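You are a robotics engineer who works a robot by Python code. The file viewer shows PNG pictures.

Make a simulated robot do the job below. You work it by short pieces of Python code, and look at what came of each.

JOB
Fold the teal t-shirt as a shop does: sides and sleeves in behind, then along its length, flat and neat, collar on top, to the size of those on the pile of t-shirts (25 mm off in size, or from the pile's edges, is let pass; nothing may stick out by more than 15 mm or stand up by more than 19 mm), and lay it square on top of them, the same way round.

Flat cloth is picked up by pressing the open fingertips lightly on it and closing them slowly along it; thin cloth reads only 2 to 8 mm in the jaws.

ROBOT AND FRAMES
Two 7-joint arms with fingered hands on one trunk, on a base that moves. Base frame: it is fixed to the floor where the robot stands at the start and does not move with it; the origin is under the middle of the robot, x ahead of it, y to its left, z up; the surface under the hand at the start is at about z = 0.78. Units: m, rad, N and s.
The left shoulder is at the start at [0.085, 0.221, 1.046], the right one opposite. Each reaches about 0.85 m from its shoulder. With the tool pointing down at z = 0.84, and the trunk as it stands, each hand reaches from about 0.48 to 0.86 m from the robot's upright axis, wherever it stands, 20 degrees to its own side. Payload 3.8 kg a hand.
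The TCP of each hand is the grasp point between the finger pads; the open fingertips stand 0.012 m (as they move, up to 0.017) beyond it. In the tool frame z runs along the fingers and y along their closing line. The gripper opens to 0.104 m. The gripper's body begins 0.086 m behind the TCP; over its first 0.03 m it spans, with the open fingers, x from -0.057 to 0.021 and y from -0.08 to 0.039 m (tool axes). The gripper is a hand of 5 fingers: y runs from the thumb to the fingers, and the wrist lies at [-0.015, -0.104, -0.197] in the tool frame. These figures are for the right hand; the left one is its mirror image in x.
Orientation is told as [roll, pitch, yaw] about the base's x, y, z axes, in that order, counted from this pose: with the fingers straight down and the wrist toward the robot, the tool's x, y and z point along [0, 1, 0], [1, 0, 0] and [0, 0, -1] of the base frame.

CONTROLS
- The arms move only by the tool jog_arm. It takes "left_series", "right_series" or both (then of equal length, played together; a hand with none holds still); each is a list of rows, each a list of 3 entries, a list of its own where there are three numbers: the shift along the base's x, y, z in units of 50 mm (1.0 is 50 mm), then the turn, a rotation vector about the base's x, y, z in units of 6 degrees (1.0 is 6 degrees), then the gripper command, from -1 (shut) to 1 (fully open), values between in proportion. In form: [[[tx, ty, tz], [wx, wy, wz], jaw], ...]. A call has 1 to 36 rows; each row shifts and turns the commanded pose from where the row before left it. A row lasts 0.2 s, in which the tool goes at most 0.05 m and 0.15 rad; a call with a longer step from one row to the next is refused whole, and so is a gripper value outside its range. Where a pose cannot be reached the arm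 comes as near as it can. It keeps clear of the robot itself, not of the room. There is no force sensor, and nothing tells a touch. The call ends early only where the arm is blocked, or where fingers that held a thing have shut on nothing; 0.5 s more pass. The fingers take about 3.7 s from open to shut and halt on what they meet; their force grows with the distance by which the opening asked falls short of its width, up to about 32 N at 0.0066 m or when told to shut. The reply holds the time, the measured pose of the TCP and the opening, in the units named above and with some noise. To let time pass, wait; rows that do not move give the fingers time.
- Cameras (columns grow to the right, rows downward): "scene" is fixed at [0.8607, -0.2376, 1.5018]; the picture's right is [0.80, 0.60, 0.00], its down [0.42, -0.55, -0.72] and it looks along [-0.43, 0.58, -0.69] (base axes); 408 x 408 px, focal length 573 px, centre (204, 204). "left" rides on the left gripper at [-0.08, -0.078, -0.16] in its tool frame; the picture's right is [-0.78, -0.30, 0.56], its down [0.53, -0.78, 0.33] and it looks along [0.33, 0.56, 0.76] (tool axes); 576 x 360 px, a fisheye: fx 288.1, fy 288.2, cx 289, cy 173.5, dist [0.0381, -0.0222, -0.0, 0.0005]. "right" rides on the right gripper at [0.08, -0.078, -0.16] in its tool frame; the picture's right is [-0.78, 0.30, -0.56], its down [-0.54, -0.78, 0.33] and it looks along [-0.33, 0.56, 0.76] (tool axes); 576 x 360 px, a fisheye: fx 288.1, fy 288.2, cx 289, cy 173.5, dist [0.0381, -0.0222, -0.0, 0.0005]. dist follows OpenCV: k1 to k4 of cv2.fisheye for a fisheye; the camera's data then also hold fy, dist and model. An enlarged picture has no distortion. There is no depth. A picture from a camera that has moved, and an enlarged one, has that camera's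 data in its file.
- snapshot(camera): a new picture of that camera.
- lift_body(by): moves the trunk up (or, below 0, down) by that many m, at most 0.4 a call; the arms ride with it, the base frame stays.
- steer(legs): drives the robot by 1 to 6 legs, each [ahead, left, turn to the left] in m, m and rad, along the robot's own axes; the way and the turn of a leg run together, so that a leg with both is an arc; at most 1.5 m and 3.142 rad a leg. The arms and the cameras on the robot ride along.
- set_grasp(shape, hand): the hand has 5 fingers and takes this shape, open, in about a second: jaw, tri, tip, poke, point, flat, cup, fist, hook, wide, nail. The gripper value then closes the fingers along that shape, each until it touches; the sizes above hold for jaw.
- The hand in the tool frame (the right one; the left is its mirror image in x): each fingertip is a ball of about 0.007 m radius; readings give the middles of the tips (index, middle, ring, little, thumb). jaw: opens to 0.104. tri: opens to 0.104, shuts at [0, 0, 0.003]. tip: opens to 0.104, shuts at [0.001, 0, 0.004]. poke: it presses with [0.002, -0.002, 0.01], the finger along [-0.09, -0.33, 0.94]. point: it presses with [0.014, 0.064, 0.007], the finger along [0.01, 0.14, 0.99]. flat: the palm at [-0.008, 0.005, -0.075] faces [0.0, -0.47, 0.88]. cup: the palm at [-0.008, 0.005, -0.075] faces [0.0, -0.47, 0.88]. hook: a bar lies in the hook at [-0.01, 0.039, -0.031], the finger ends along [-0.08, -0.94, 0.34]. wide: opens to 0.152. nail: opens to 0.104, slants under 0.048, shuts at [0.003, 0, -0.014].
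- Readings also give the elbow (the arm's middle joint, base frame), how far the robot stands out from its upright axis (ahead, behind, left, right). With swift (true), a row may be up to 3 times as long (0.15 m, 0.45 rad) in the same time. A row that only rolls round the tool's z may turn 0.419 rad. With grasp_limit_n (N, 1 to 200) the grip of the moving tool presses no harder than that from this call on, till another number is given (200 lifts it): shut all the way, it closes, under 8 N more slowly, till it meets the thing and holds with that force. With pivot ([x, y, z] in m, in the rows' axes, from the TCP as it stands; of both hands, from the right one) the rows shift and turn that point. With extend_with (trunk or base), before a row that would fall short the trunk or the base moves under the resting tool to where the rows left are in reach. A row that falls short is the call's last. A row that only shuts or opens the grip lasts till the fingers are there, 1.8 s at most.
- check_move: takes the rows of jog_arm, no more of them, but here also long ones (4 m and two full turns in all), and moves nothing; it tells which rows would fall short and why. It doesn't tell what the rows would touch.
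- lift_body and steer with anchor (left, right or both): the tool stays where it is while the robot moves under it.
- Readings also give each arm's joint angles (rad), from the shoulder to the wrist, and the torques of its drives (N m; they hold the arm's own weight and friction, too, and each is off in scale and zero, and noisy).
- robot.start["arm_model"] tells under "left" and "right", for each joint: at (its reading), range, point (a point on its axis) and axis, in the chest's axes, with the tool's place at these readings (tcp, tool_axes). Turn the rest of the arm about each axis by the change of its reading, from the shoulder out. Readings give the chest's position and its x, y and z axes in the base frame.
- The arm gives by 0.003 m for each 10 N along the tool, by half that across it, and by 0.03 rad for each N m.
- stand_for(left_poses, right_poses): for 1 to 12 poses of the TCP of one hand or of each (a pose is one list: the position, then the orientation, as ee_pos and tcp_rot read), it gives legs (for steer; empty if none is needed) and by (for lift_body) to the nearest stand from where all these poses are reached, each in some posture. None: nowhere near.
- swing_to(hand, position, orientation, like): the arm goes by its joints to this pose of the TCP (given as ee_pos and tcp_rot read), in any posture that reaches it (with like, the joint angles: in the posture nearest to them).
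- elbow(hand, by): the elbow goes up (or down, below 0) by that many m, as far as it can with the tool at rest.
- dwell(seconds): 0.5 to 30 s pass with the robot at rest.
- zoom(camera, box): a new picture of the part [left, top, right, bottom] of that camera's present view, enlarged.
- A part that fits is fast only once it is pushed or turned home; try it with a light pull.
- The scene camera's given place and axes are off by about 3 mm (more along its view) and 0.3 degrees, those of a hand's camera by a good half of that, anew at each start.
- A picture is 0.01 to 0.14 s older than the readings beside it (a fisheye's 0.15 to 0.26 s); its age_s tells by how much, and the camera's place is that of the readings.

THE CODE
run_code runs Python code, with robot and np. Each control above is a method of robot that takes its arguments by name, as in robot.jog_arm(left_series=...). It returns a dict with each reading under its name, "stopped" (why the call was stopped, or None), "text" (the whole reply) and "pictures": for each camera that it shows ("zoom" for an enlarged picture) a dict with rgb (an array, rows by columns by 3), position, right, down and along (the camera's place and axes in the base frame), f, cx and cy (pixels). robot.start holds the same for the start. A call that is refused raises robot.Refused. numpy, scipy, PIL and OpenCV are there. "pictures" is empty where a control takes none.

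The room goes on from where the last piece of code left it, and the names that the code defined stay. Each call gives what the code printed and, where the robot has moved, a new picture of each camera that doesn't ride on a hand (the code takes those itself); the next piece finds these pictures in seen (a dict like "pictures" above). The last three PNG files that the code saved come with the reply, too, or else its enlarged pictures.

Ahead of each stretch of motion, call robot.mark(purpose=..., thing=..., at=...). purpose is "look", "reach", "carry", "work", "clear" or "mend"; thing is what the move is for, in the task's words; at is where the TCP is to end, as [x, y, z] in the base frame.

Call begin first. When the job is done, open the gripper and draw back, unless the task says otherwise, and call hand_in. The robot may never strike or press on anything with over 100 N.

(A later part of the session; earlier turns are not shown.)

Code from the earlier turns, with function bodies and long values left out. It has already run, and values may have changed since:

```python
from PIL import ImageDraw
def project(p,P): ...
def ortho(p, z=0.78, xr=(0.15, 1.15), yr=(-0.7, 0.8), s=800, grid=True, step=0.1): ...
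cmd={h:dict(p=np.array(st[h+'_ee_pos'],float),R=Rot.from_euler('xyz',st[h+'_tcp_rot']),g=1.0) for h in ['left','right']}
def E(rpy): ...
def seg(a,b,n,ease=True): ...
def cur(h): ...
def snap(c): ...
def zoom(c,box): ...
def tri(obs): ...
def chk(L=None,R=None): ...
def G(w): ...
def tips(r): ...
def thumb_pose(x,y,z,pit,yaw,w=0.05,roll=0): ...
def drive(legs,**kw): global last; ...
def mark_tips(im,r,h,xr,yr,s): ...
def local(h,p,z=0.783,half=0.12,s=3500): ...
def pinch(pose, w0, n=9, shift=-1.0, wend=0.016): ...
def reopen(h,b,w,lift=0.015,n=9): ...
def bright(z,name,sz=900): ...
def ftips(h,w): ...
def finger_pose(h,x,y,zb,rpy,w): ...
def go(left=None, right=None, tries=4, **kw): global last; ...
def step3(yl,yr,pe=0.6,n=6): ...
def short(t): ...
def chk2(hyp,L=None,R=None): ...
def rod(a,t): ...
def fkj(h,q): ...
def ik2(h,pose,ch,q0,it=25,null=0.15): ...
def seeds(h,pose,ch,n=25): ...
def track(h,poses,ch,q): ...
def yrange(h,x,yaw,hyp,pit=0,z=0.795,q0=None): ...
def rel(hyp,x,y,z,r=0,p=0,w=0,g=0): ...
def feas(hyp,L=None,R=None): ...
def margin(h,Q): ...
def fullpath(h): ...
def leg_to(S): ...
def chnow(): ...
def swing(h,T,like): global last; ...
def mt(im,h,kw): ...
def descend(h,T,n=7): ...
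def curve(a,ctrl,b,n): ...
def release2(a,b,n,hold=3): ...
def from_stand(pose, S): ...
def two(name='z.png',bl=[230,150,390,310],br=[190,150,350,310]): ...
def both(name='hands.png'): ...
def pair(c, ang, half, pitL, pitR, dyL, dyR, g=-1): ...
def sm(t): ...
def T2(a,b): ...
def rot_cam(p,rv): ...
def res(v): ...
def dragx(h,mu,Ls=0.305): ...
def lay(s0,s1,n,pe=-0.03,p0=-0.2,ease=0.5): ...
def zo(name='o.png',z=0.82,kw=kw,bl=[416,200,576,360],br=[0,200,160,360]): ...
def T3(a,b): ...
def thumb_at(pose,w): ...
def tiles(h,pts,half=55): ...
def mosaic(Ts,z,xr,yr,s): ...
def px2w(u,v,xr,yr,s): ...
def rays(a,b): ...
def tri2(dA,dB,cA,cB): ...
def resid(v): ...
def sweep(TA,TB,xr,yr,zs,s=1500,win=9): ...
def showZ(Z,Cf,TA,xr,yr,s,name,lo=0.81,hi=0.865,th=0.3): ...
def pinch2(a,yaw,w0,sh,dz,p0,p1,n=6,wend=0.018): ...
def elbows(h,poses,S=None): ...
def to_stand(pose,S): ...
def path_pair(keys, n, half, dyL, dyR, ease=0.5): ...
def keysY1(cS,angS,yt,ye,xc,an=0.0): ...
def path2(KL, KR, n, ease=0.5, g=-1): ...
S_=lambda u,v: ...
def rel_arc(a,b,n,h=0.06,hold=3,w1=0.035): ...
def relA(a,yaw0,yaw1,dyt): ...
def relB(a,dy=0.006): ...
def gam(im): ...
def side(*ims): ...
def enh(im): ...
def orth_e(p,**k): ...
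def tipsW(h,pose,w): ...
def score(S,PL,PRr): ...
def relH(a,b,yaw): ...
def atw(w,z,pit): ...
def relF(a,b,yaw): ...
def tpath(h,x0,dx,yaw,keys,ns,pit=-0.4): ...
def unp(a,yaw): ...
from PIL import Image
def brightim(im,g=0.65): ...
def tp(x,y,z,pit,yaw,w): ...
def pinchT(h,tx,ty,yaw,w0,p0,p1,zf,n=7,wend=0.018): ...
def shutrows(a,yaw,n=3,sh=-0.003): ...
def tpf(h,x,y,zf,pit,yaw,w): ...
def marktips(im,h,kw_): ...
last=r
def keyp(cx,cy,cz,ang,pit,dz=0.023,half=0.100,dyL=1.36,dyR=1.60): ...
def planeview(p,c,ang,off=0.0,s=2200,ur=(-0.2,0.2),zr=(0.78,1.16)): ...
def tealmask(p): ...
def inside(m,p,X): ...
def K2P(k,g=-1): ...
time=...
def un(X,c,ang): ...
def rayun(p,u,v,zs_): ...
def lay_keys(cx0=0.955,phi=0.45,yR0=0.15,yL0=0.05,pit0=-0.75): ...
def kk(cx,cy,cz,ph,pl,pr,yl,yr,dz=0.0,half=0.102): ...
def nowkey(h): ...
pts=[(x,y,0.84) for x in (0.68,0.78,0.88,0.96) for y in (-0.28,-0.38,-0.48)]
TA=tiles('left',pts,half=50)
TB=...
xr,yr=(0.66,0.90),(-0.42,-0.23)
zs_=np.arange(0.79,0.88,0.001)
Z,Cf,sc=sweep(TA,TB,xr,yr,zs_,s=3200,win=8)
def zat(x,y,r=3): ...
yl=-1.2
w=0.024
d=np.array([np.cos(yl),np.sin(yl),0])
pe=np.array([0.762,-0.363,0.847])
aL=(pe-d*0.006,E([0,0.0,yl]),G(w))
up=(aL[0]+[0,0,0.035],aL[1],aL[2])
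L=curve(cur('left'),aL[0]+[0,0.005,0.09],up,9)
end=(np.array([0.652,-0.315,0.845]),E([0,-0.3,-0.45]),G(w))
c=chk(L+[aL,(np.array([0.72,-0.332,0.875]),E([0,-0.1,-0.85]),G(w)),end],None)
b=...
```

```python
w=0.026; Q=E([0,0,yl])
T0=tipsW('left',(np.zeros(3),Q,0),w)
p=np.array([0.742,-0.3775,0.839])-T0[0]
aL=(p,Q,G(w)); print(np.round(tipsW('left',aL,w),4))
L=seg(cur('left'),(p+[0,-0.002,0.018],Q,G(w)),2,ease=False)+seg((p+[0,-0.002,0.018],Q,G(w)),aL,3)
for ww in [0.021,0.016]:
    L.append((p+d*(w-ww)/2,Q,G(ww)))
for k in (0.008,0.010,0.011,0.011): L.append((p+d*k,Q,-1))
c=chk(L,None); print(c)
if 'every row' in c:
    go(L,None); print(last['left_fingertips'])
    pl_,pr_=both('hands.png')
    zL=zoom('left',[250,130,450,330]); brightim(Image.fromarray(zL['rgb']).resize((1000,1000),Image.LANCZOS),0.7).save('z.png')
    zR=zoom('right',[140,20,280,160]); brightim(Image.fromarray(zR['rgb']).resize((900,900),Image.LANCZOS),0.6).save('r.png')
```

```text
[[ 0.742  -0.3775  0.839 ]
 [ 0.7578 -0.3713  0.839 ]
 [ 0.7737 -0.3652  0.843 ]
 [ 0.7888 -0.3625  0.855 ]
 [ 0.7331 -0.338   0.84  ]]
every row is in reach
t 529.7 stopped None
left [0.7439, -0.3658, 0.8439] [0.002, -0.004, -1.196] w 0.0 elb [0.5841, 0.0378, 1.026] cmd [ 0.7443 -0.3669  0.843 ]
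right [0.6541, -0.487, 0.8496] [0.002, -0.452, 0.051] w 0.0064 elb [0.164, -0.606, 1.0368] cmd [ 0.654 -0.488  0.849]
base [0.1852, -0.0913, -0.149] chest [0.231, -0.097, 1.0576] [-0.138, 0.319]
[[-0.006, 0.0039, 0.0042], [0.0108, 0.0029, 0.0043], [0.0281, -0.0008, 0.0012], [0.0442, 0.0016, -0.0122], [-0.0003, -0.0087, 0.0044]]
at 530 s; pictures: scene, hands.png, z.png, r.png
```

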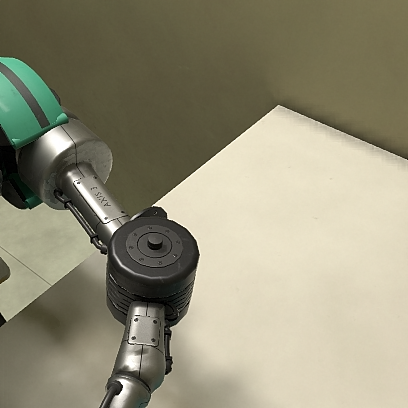

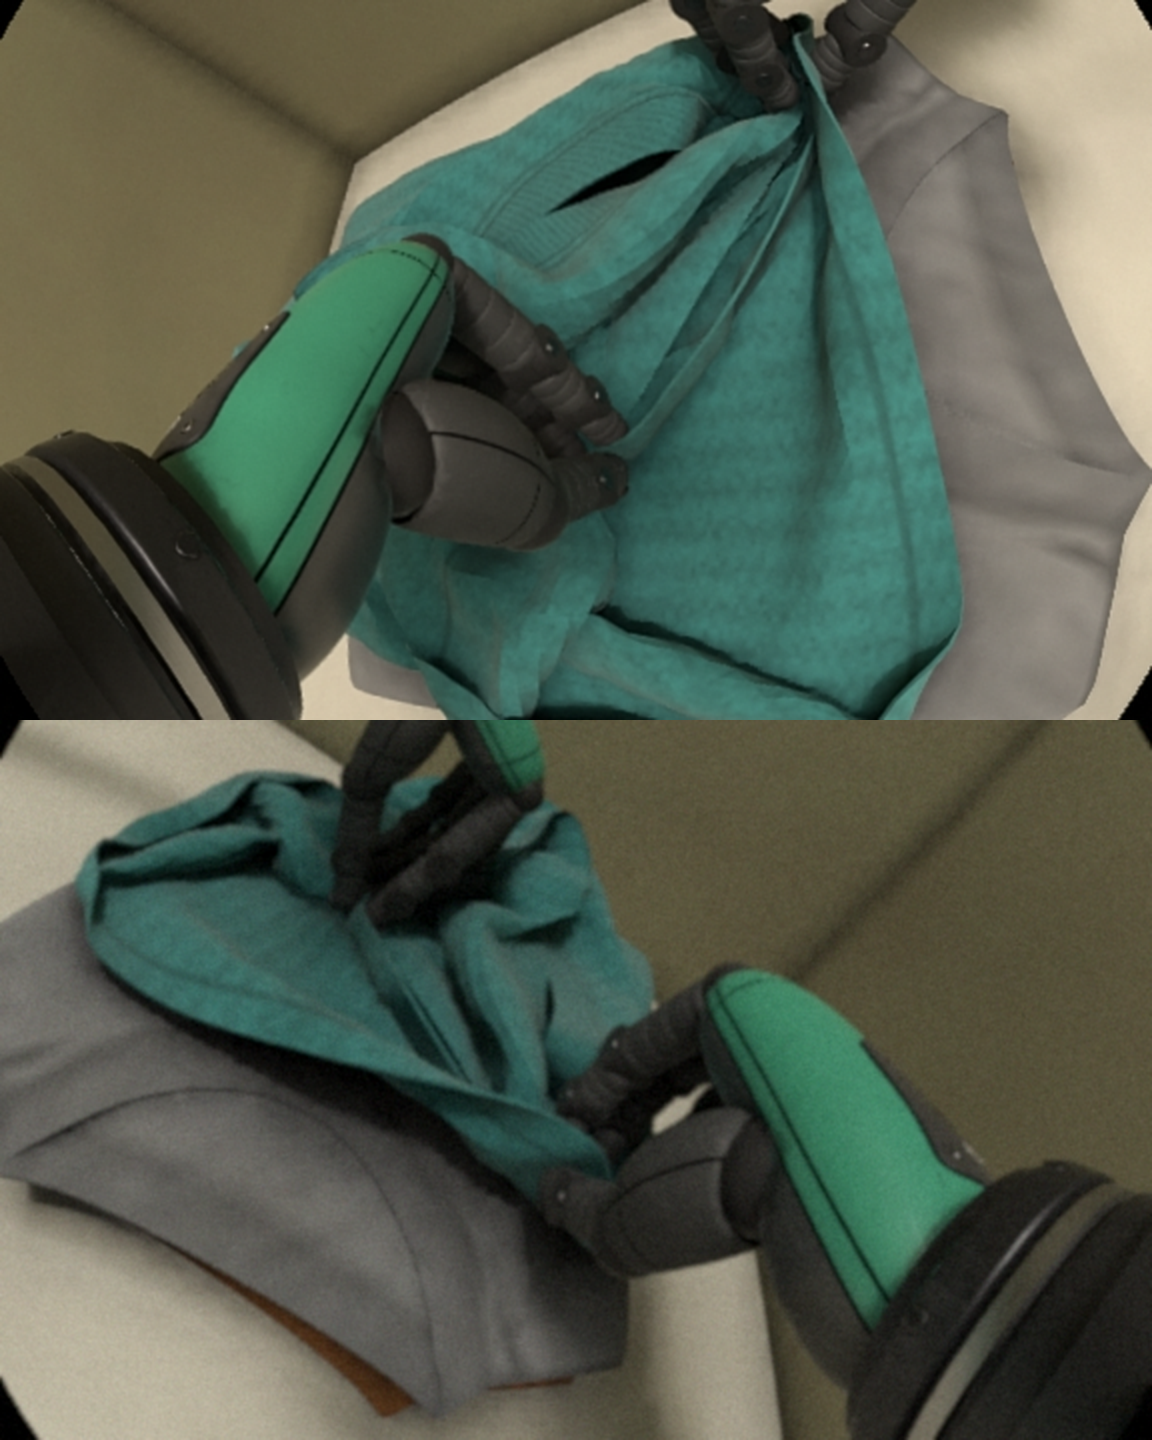

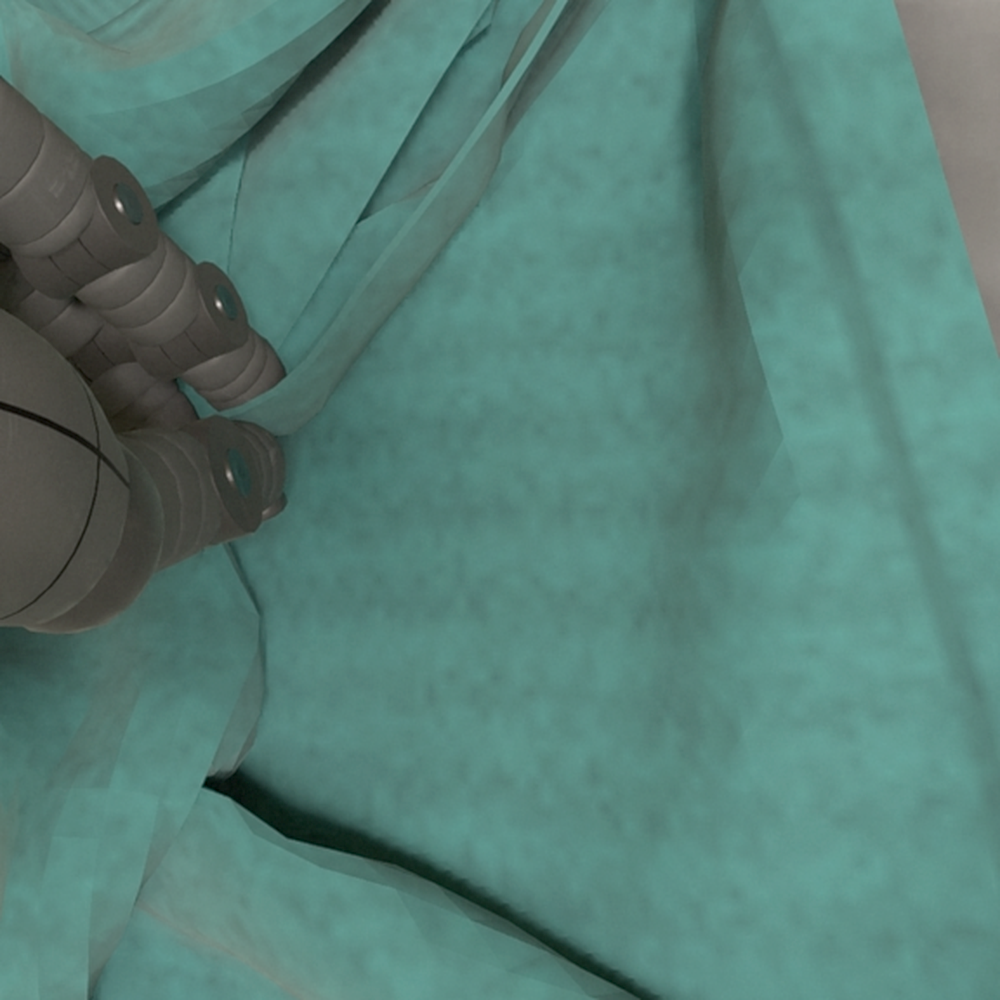

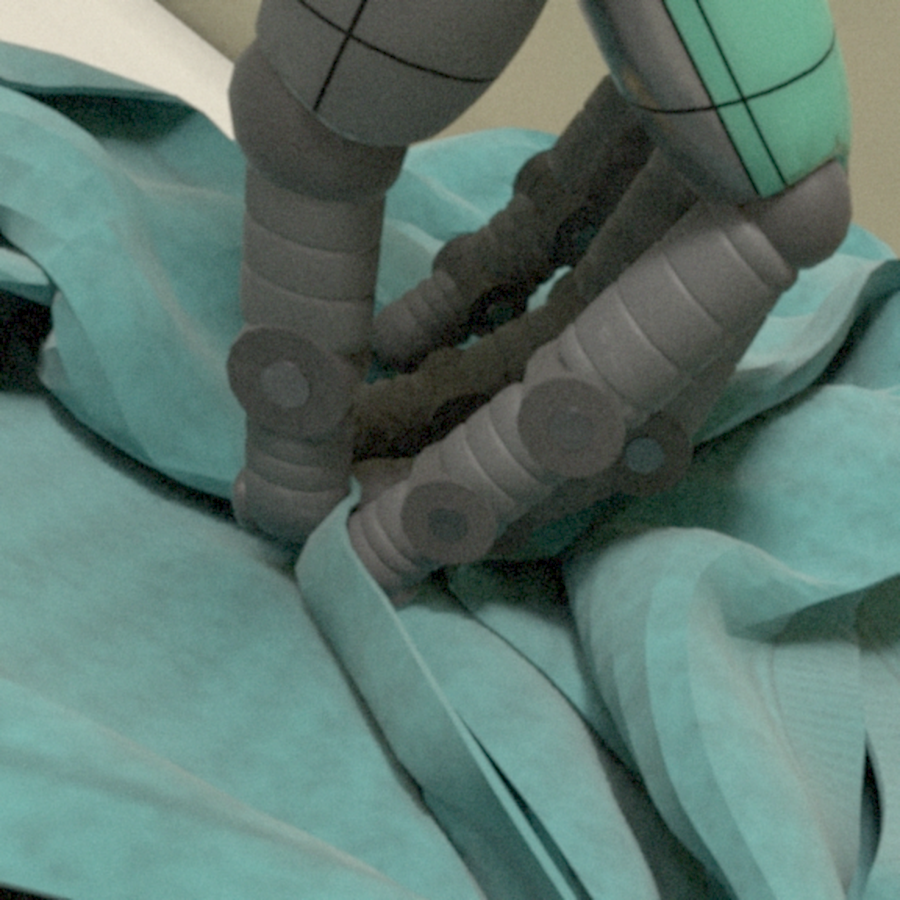

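```python
cmd['left']['g']=-1; cmd['right']['g']=-1
K=[[*cmd['left']['p'],0,yl],[0.715,-0.350,0.860,0.0,-1.0],[0.675,-0.338,0.856,-0.05,-0.75],[0.645,-0.336,0.842,-0.1,-0.6]]
L,_=path2(K,K,12)
c=chk(L,None); print(c)
if 'every row' in c:
    robot.mark(purpose='mend',thing='teal t-shirt, back layer of the hem',at=[float(v) for v in L[-1][0]])
    go(L,None,tries=1); print(last['left_fingertips'])
    pl_,pr_=both('hands.png')
```

```text
every row is in reach
t 532.5 stopped None
left [0.6446, -0.3352, 0.8434] [-0.004, -0.098, -0.602] w 0.0 elb [0.5921, 0.074, 1.047] cmd [ 0.645 -0.336  0.842]
right [0.6541, -0.487, 0.8495] [0.002, -0.452, 0.051] w 0.0064 elb [0.164, -0.606, 1.0368] cmd [ 0.654 -0.488  0.849]
base [0.1851, -0.0913, -0.149] chest [0.231, -0.0971, 1.0577] [-0.138, 0.319]
[[-0.0087, 0.0019, 0.0038], [0.0108, 0.0026, 0.0037], [0.0281, -0.0008, 0.0012], [0.0442, 0.0016, -0.0122], [-0.0003, -0.0042, 0.0032]]
at 533 s; pictures: scene, hands.png
```

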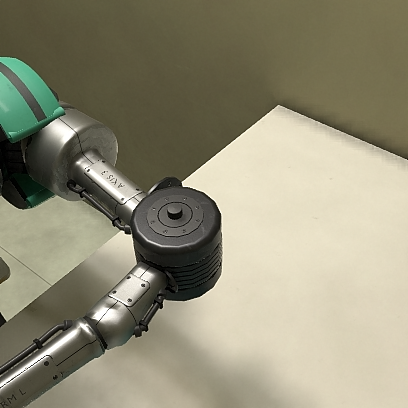

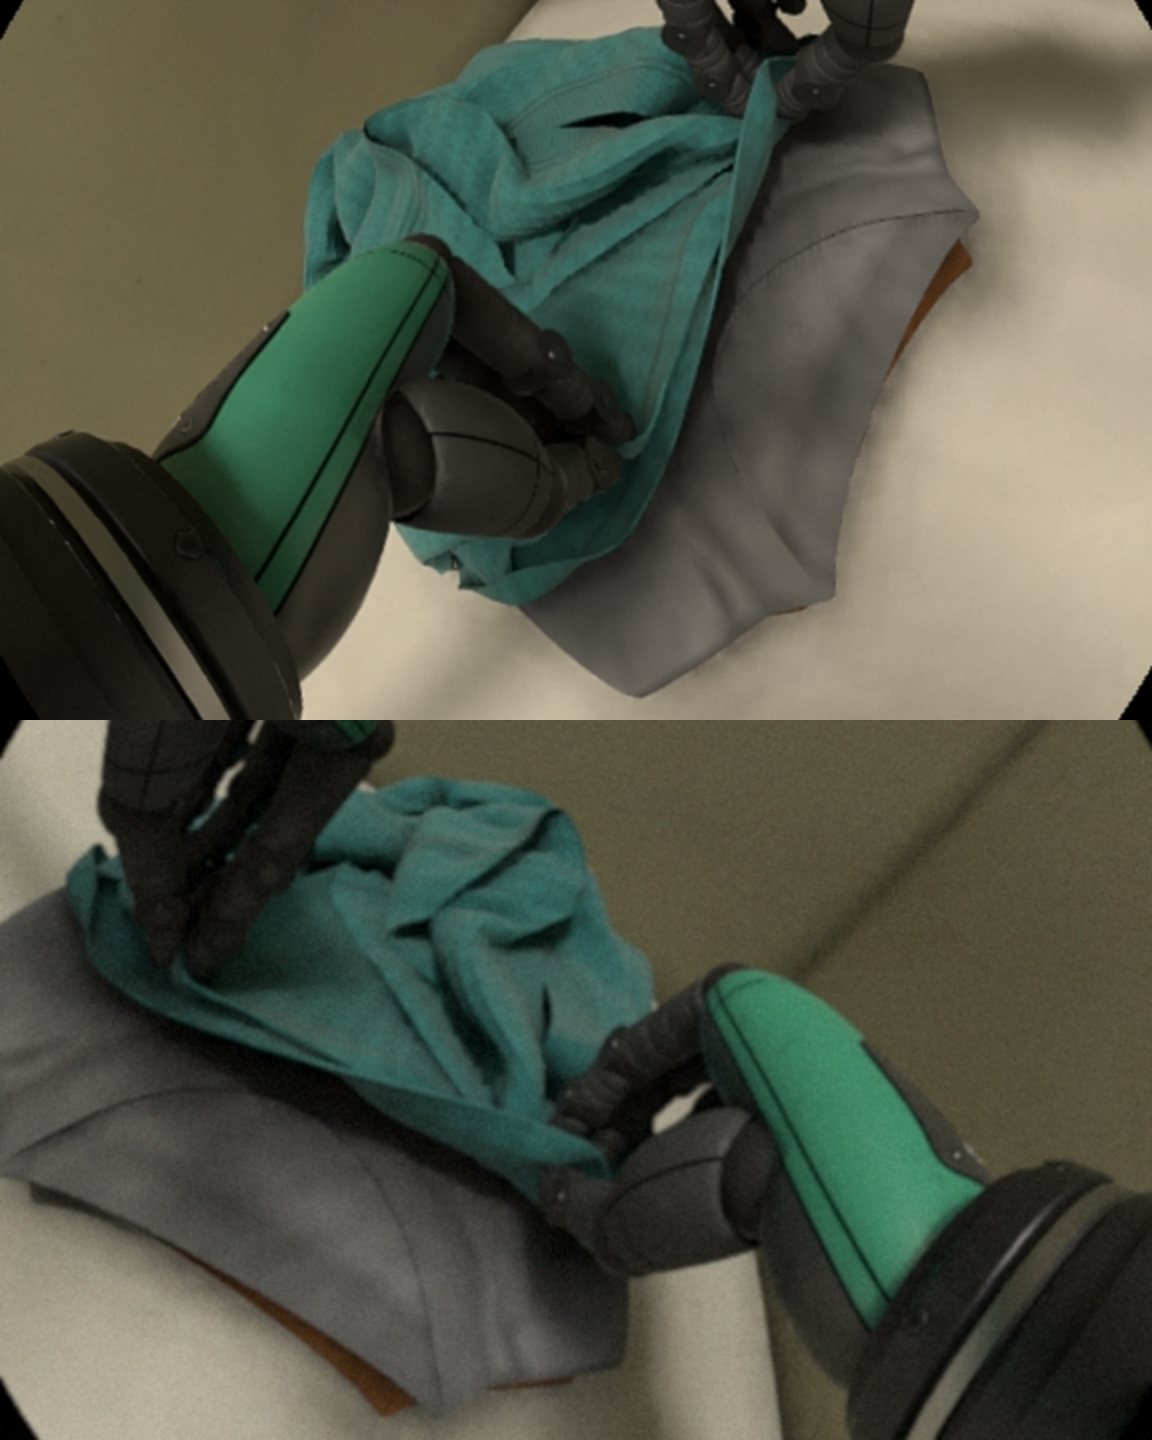

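```python
cmd['left']['g']=-1; cmd['right']['g']=-1
a=(np.array([0.634,-0.336,0.836]),E([0,-0.12,-0.55]),-1); d=np.array([np.cos(-0.55),np.sin(-0.55),0])
L=seg(cur('left'),a,3)
L+=[(a[0],a[1],G(0.016)),(a[0]+[0,0,0.003],a[1],G(0.022)),(a[0]+[0,0,0.014],a[1],G(0.028)),(a[0]+[0,0.002,0.035],a[1],G(0.034))]
b=(np.array([0.745,-0.225,0.975]),E([0,0.0,-0.3]),G(0.04))
L+=curve(L[-1],L[-1][0]+[0.0,0.02,0.08],b,8)
c=chk(L,None); print(c)
if 'every row' in c:
    robot.mark(purpose='mend',thing='teal t-shirt, near flap',at=[float(v) for v in b[0]])
    go(L,None); time.sleep(0.4)
    zL=zoom('left',[300,20,576,340]); brightim(Image.fromarray(zL['rgb']).resize((1150,1150),Image.LANCZOS),0.7).save('z.png')
    brightim(ortho(zL,z=0.835,xr=(0.58,1.0),yr=(-0.56,-0.18),s=2600,step=0.05),0.7).save('o.png')
    zR=zoom('right',[20,10,300,200]); brightim(Image.fromarray(zR['rgb']).resize((1000,1000),Image.LANCZOS),0.6).save('r.png')
```

```text
every row is in reach
t 536.9 stopped None
left [0.7447, -0.2238, 0.9755] [-0.002, 0.002, -0.302] w 0.0396 elb [0.59, 0.1379, 1.1009] cmd [ 0.745 -0.225  0.975]
right [0.654, -0.4871, 0.8495] [0.002, -0.452, 0.051] w 0.0064 elb [0.164, -0.605, 1.0371] cmd [ 0.654 -0.488  0.849]
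base [0.1851, -0.0913, -0.149] chest [0.2311, -0.0972, 1.0572] [-0.138, 0.319]
at 537 s; pictures: scene, z.png, o.png, r.png
```

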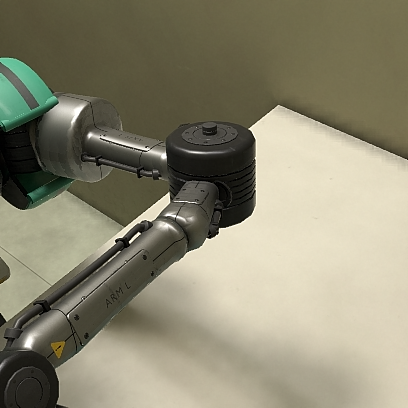

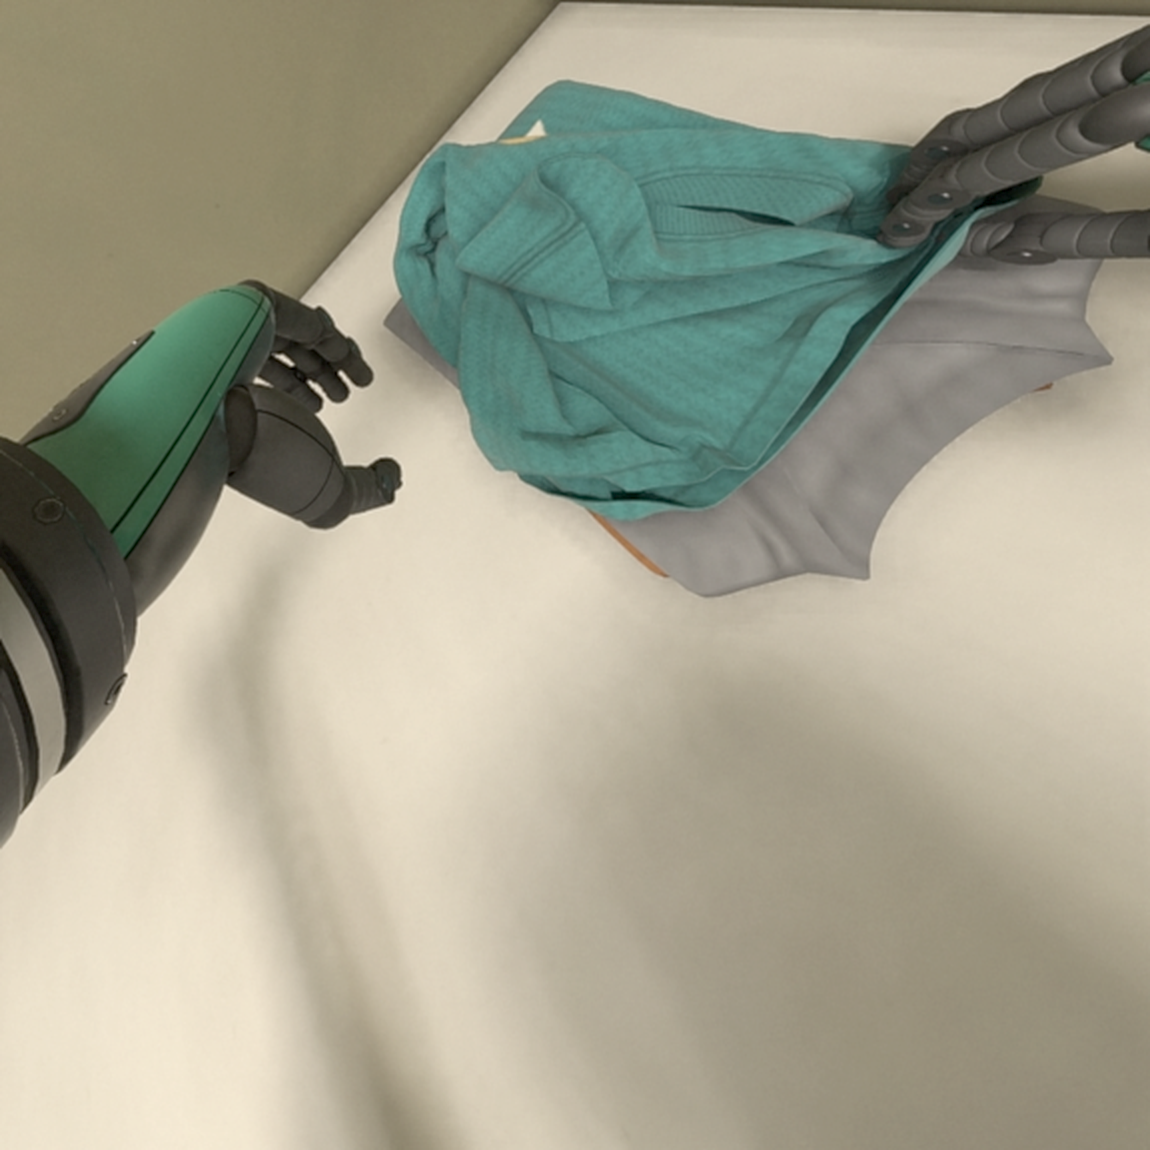

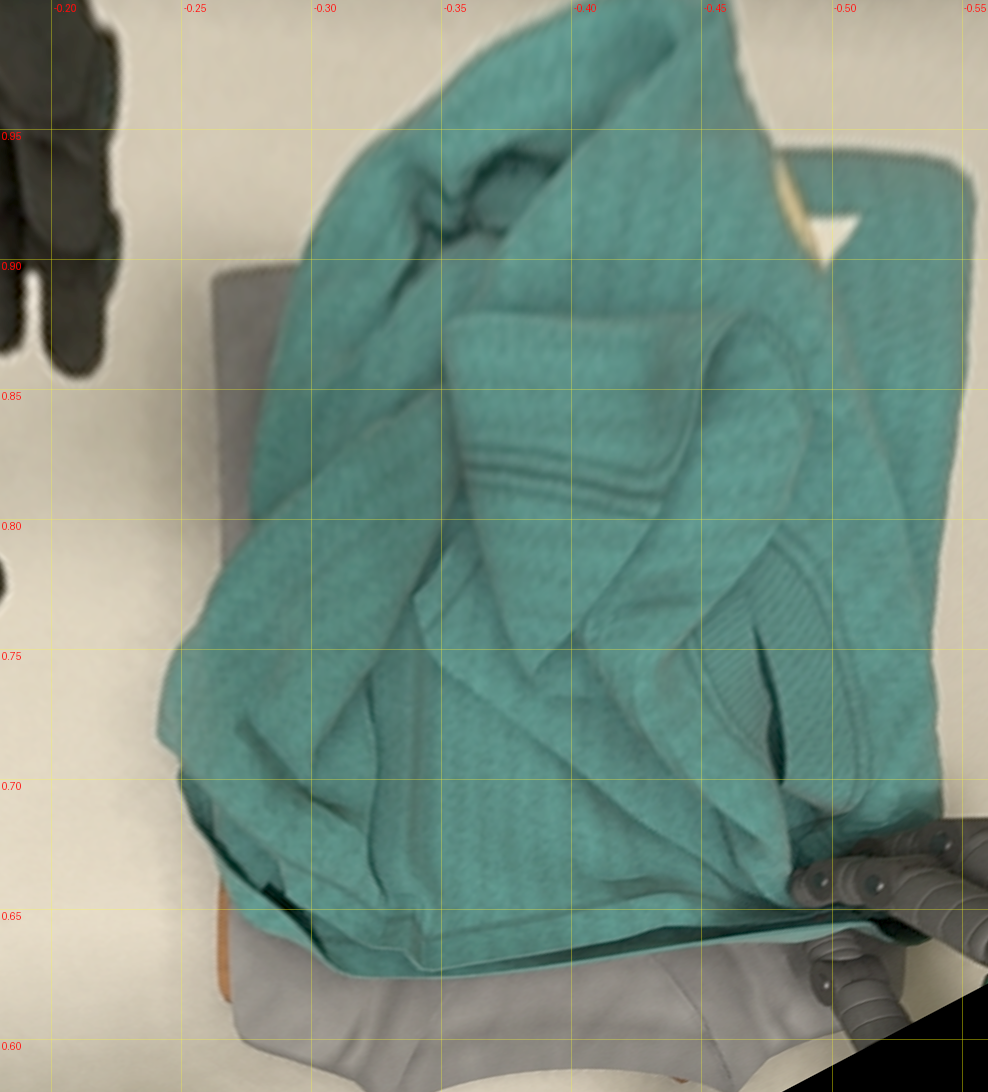

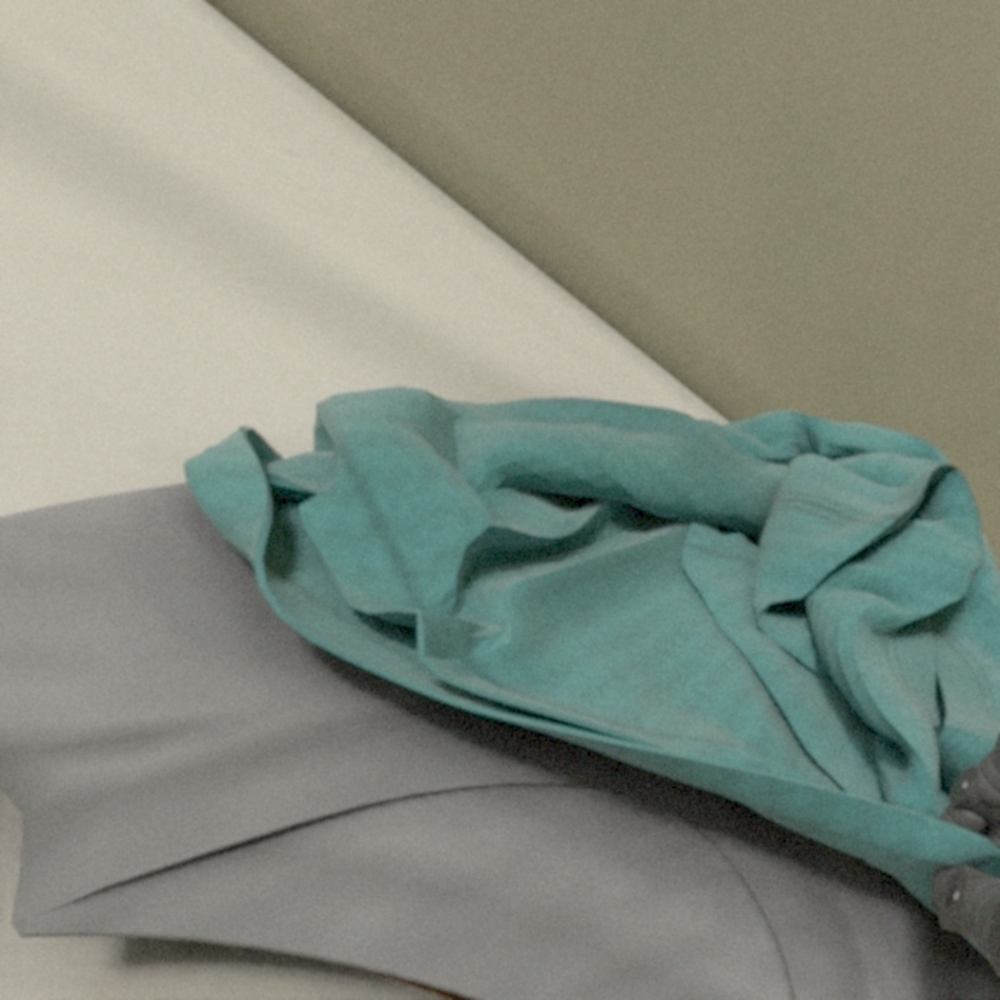

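```python
cmd['right']['g']=-1
b=(np.array([0.765,-0.195,0.895]),E([0,-0.15,-1.25]),G(0.04))
L=seg(cur('left'),b,8)
c=chk(L,None); print(c)
if 'every row' in c:
    go(L,None); time.sleep(0.4)
    pl_=snap('left'); brightim(Image.fromarray(pl_['rgb']).resize((1152,720),Image.LANCZOS),0.7).save('l.png')
    zL=zoom('left',[240,60,440,260]); brightim(Image.fromarray(zL['rgb']).resize((1150,1150),Image.LANCZOS),0.6).save('z.png')
```

```text
every row is in reach
Traceback (most recent call last):
  File "code274", line 6, in <module>
    go(L,None); time.sleep(0.4)
    ~~^^^^^^^^
  File "code55", line 11, in go
    r=robot.jog_arm(**args,**kw); last=r
Refused: row 4 steps farther than a row can; nothing moved
at 537 s; pictures: scene
```

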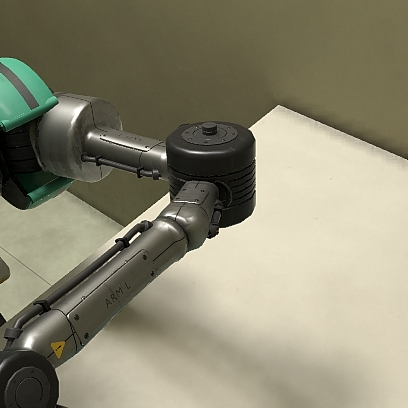

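```python
L=seg(cur('left'),b,11)
go(L,None); time.sleep(0.4)
pl_=snap('left'); brightim(Image.fromarray(pl_['rgb']).resize((1152,720),Image.LANCZOS),0.7).save('l.png')
zL=zoom('left',[240,60,440,260]); brightim(Image.fromarray(zL['rgb']).resize((1150,1150),Image.LANCZOS),0.6).save('z.png')
```

```text
t 539.6 stopped None
left [0.7649, -0.1935, 0.8959] [0.0, -0.156, -1.249] w 0.0396 elb [0.575, 0.219, 1.0162] cmd [ 0.765 -0.195  0.895]
right [0.6543, -0.4871, 0.8499] [0.002, -0.452, 0.051] w 0.0064 elb [0.1642, -0.605, 1.036] cmd [ 0.654 -0.488  0.849]
base [0.1852, -0.0913, -0.149] chest [0.2313, -0.0967, 1.0572] [-0.138, 0.319]
at 540 s; pictures: scene, l.png, z.png
```

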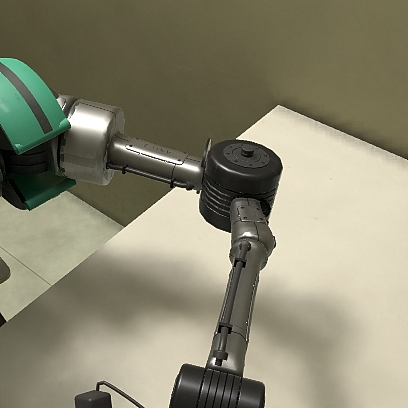

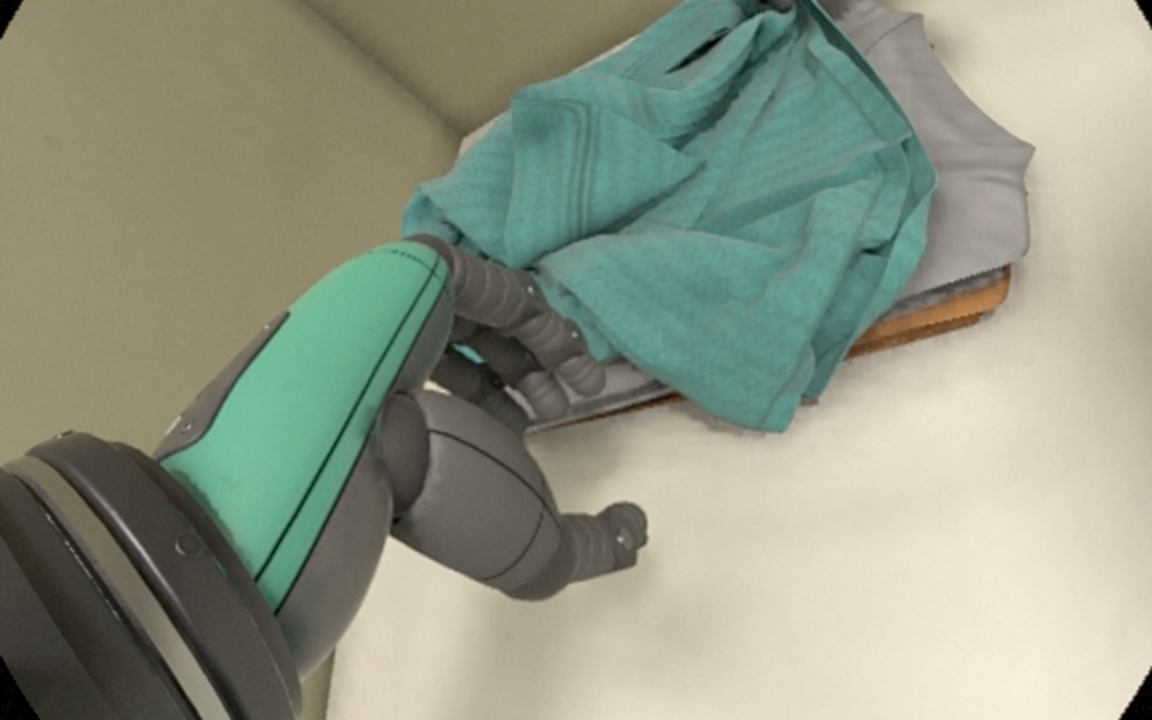

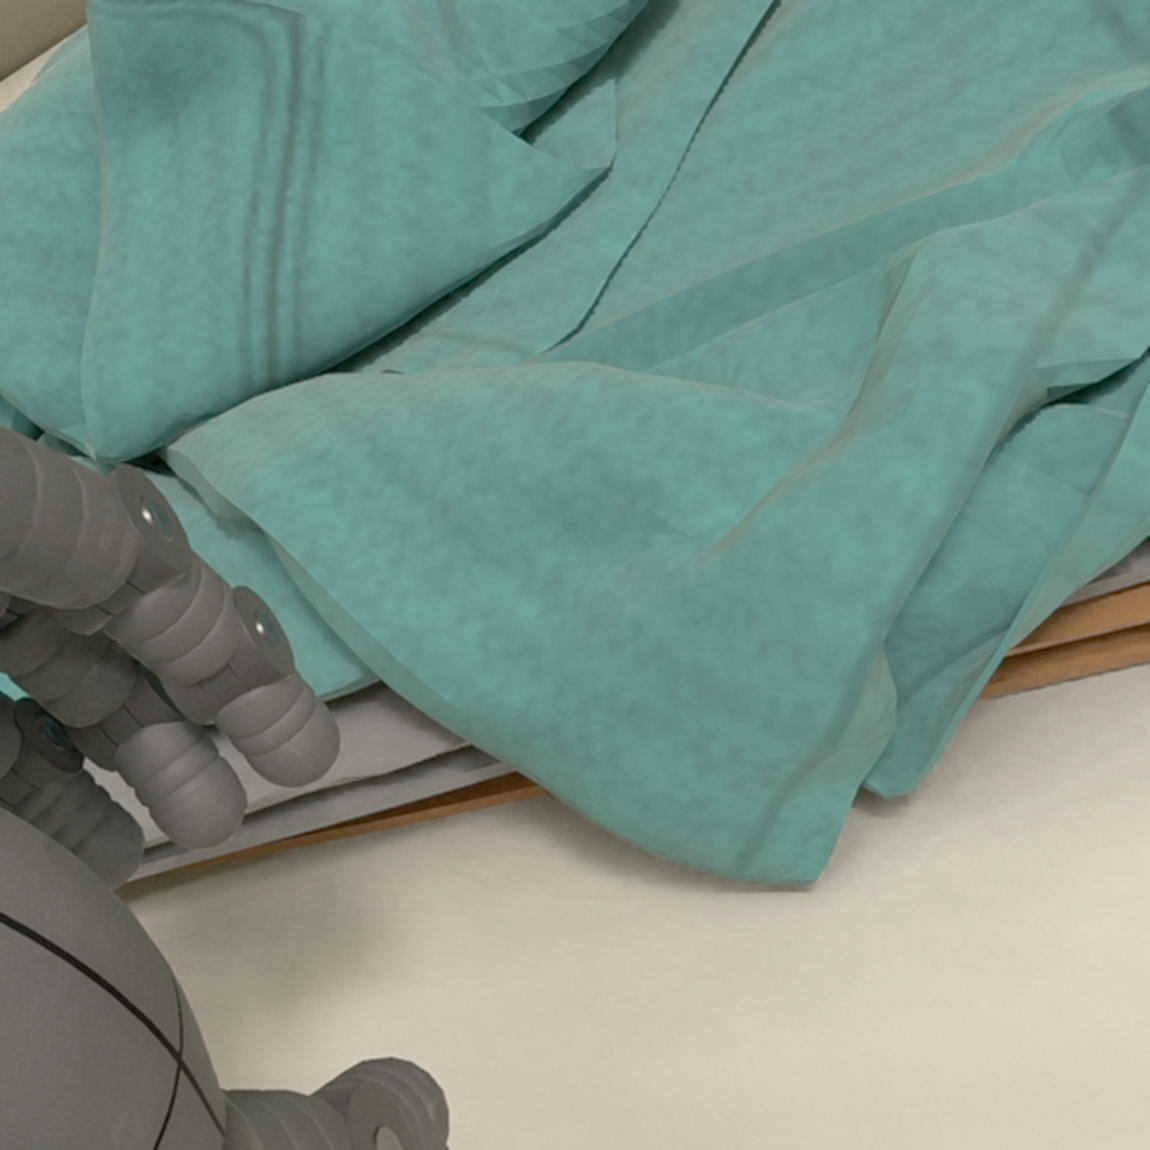

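```python
ptsD=[(0.70,-0.25,0.82),(0.75,-0.25,0.82),(0.72,-0.29,0.84),(0.78,-0.29,0.84)]
TA=tiles('left',ptsD,half=45); pA=snap('left')
cmd['right']['g']=-1
b=(np.array([0.727,-0.205,0.862]),E([0,-0.55,-1.4]),G(0.05))
L=seg(cur('left'),b,5)
c=chk(L,None); print(c)
if 'every row' in c:
    go(L,None); time.sleep(0.4)
    TB=tiles('left',ptsD,half=55); pB=snap('left')
    zL=zoom('left',[230,110,430,310]); brightim(Image.fromarray(zL['rgb']).resize((1150,1150),Image.LANCZOS),0.6).save('z.png')
    xr,yr=(0.64,0.84),(-0.34,-0.20)
    Z,Cf,sc=sweep(TA,TB,xr,yr,np.arange(0.775,0.885,0.0015),s=3500,win=7)
    showZ(Z,Cf,TA,xr,yr,3500,'m.png',lo=0.78,hi=0.88,th=0.25)
    print(pA['position'],pB['position'])
```

```text
every row is in reach
t 541.1 stopped None
left [0.7269, -0.2034, 0.8625] [0.0, -0.55, -1.398] w 0.0492 elb [0.5341, 0.2661, 0.948] cmd [ 0.727 -0.205  0.862]
right [0.6542, -0.4872, 0.8498] [0.002, -0.452, 0.051] w 0.0064 elb [0.164, -0.6049, 1.037] cmd [ 0.654 -0.488  0.849]
base [0.1851, -0.0913, -0.149] chest [0.2311, -0.0968, 1.0576] [-0.138, 0.319]
[ 0.6563 -0.1227  1.0411] [ 0.6218 -0.0695  0.9576]
at 541 s; pictures: scene, z.png, m.png
```

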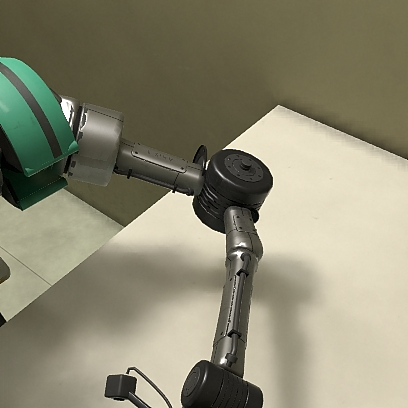

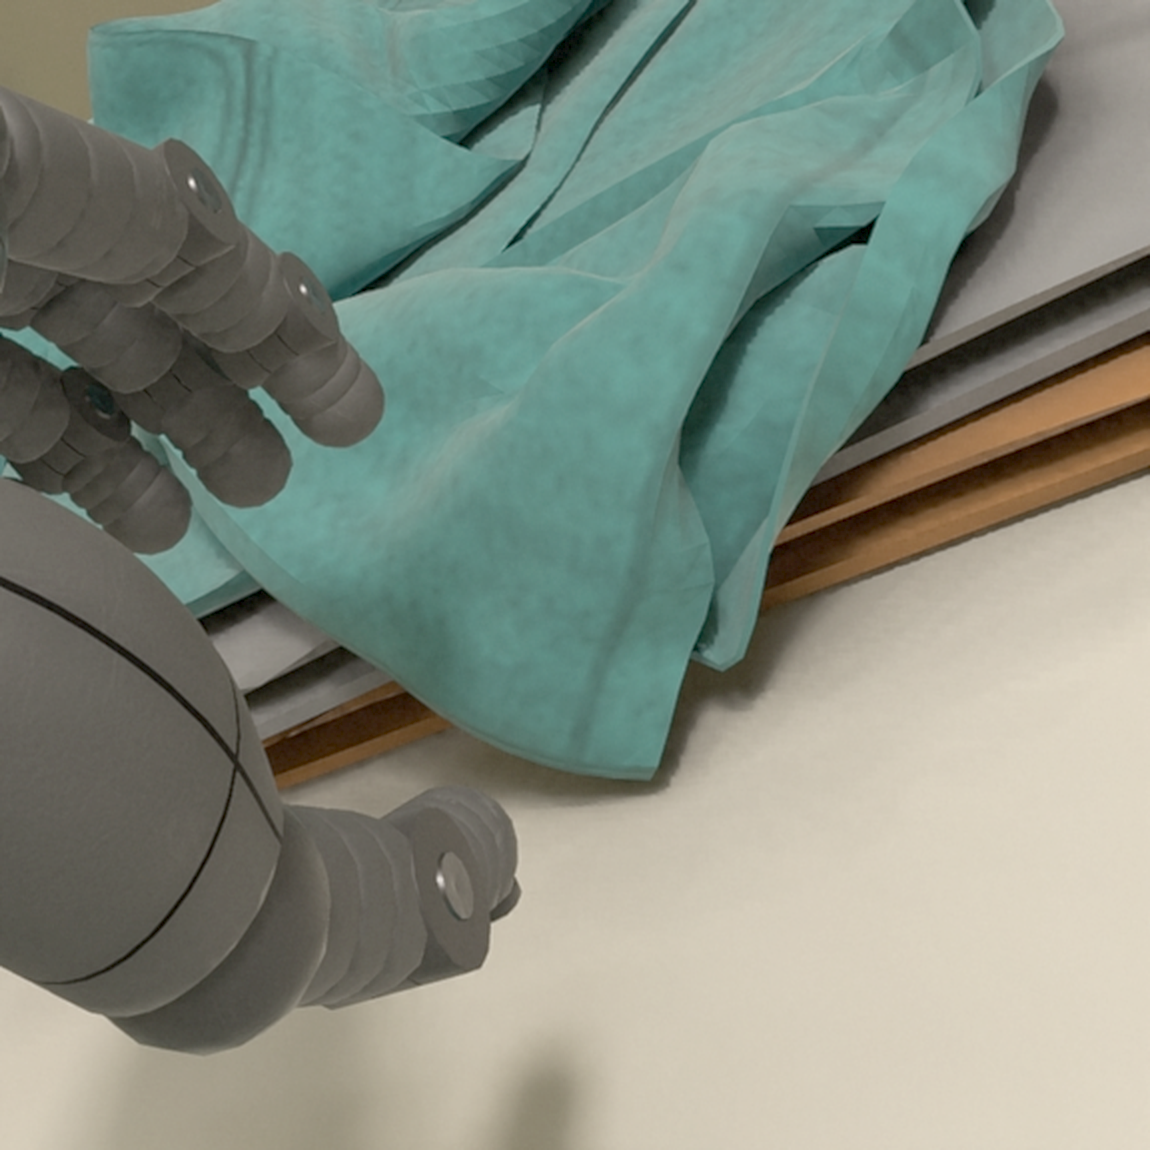

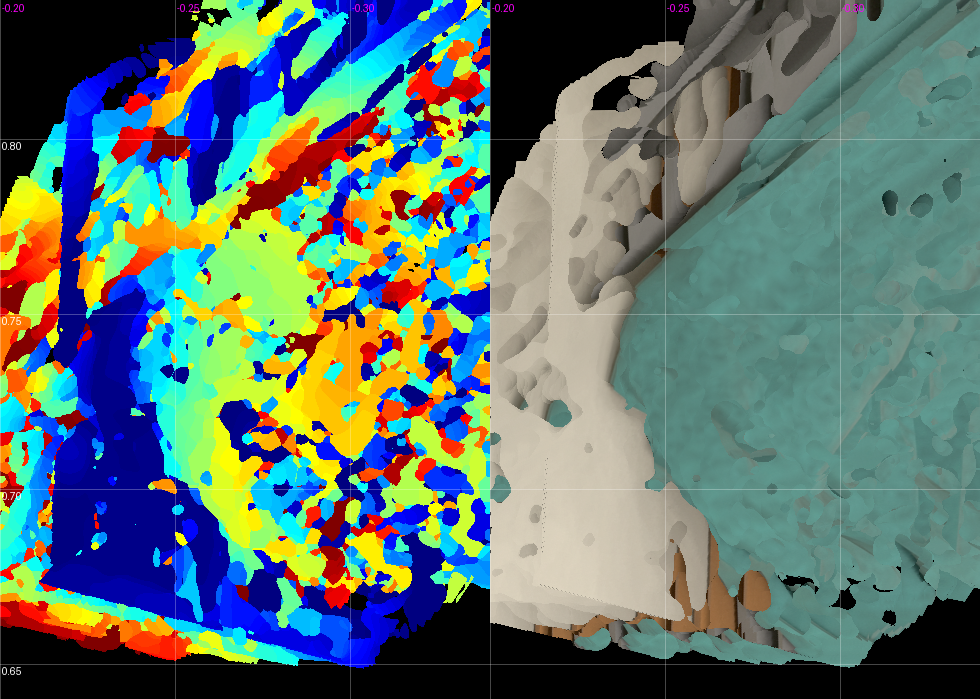

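```python
k=zL['rgb'].shape[0]/1150
print('tip',tri([(pA,781/2,432/2),(zL,652*k,778*k)]))
print('F fold',tri([(pA,812/2,403/2),(zL,720*k,668*k)]))
print('hem kink',tri([(pA,806/2,346/2),(zL,682*k,462*k)]))
print('hem corner',tri([(pA,862/2,250/2),(zL,786*k,208*k)]))
print('ridge junction',tri([(pA,795/2,262/2),(zL,625*k,287*k)]))
print('sleeve tip',tri([(pA,702/2,162/2),(zL,525*k,160*k)]))
print('peak',tri([(pA,513/2,98/2),(zL,90*k,30*k)]))
def drawtips(im,p,h,pose,w,kk_,col=(255,0,0)):
    d=ImageDraw.Draw(im); T=tipsW(h,pose,w); u,v,ok=project(p,T)
    for t,uu,vv in zip(T,u,v):
        r=0.007/np.linalg.norm(t-p['position'])*p['f']/kk_; d.ellipse([uu/kk_-r,vv/kk_-r,uu/kk_+r,vv/kk_+r],outline=col,width=2)
```

```text
tip (array([ 0.7305, -0.2351,  0.7829]), [0.0006, 0.0006])
F fold (array([ 0.7097, -0.2401,  0.7958]), [0.0009, 0.0009])
hem kink (array([ 0.6996, -0.2535,  0.8257]), [0.0029, 0.0029])
hem corner (array([ 0.6658, -0.2761,  0.8458]), [0.0005, 0.0005])
ridge junction (array([ 0.6962, -0.2837,  0.8433]), [0.0003, 0.0003])
sleeve tip (array([ 0.7367, -0.3921,  0.8294]), [0.0022, 0.0022])
peak (array([ 0.8135, -0.4128,  0.9175]), [0.0003, 0.0003])
at 541 s; pictures: none, as the robot has not moved
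```

```python
yl=-1.4; pit=-0.68; w=0.048
aL=thumb_pose(0.722,-0.220,0.7925,pit,yl,w); print(np.round(tipsW('left',aL,w),4))
im=brightim(Image.fromarray(zL['rgb']).resize((1150,1150),Image.LANCZOS),0.6); drawtips(im,zL,'left',aL,w,k)
pf=np.array([0.7275,-0.2475,0.8335]); fin=(pf,E([0,-0.62,yl]),G(0.016)); print(np.round(tipsW('left',fin,0.006),4))
drawtips(im,zL,'left',fin,0.006,k,(255,255,0)); im.save('z.png')
L=seg(cur('left'),(aL[0]+[0,0.008,0.016],aL[1],aL[2]),3,ease=False)+seg((aL[0]+[0,0.008,0.016],aL[1],aL[2]),aL,3)
L+=seg(aL,fin,6,ease=False)+[(pf,fin[1],-1)]*4
c=chk(L,None); print(c); print(elbows('left',[aL,fin]))
```

```text
[[ 0.7244 -0.2691  0.8307]
 [ 0.7411 -0.2663  0.8307]
 [ 0.7575 -0.2609  0.8338]
 [ 0.7714 -0.2532  0.845 ]
 [ 0.722  -0.22    0.7925]]
[[ 0.7234 -0.2588  0.8361]
 [ 0.7401 -0.2559  0.8361]
 [ 0.7565 -0.2508  0.8393]
 [ 0.7705 -0.2437  0.8508]
 [ 0.7264 -0.2412  0.8252]]
every row is in reach
[([0.52, 0.24, 0.9], np.float64(0.0)), ([0.54, 0.23, 0.92], np.float64(0.0))]
at 541 s; pictures: scene, z.png
```

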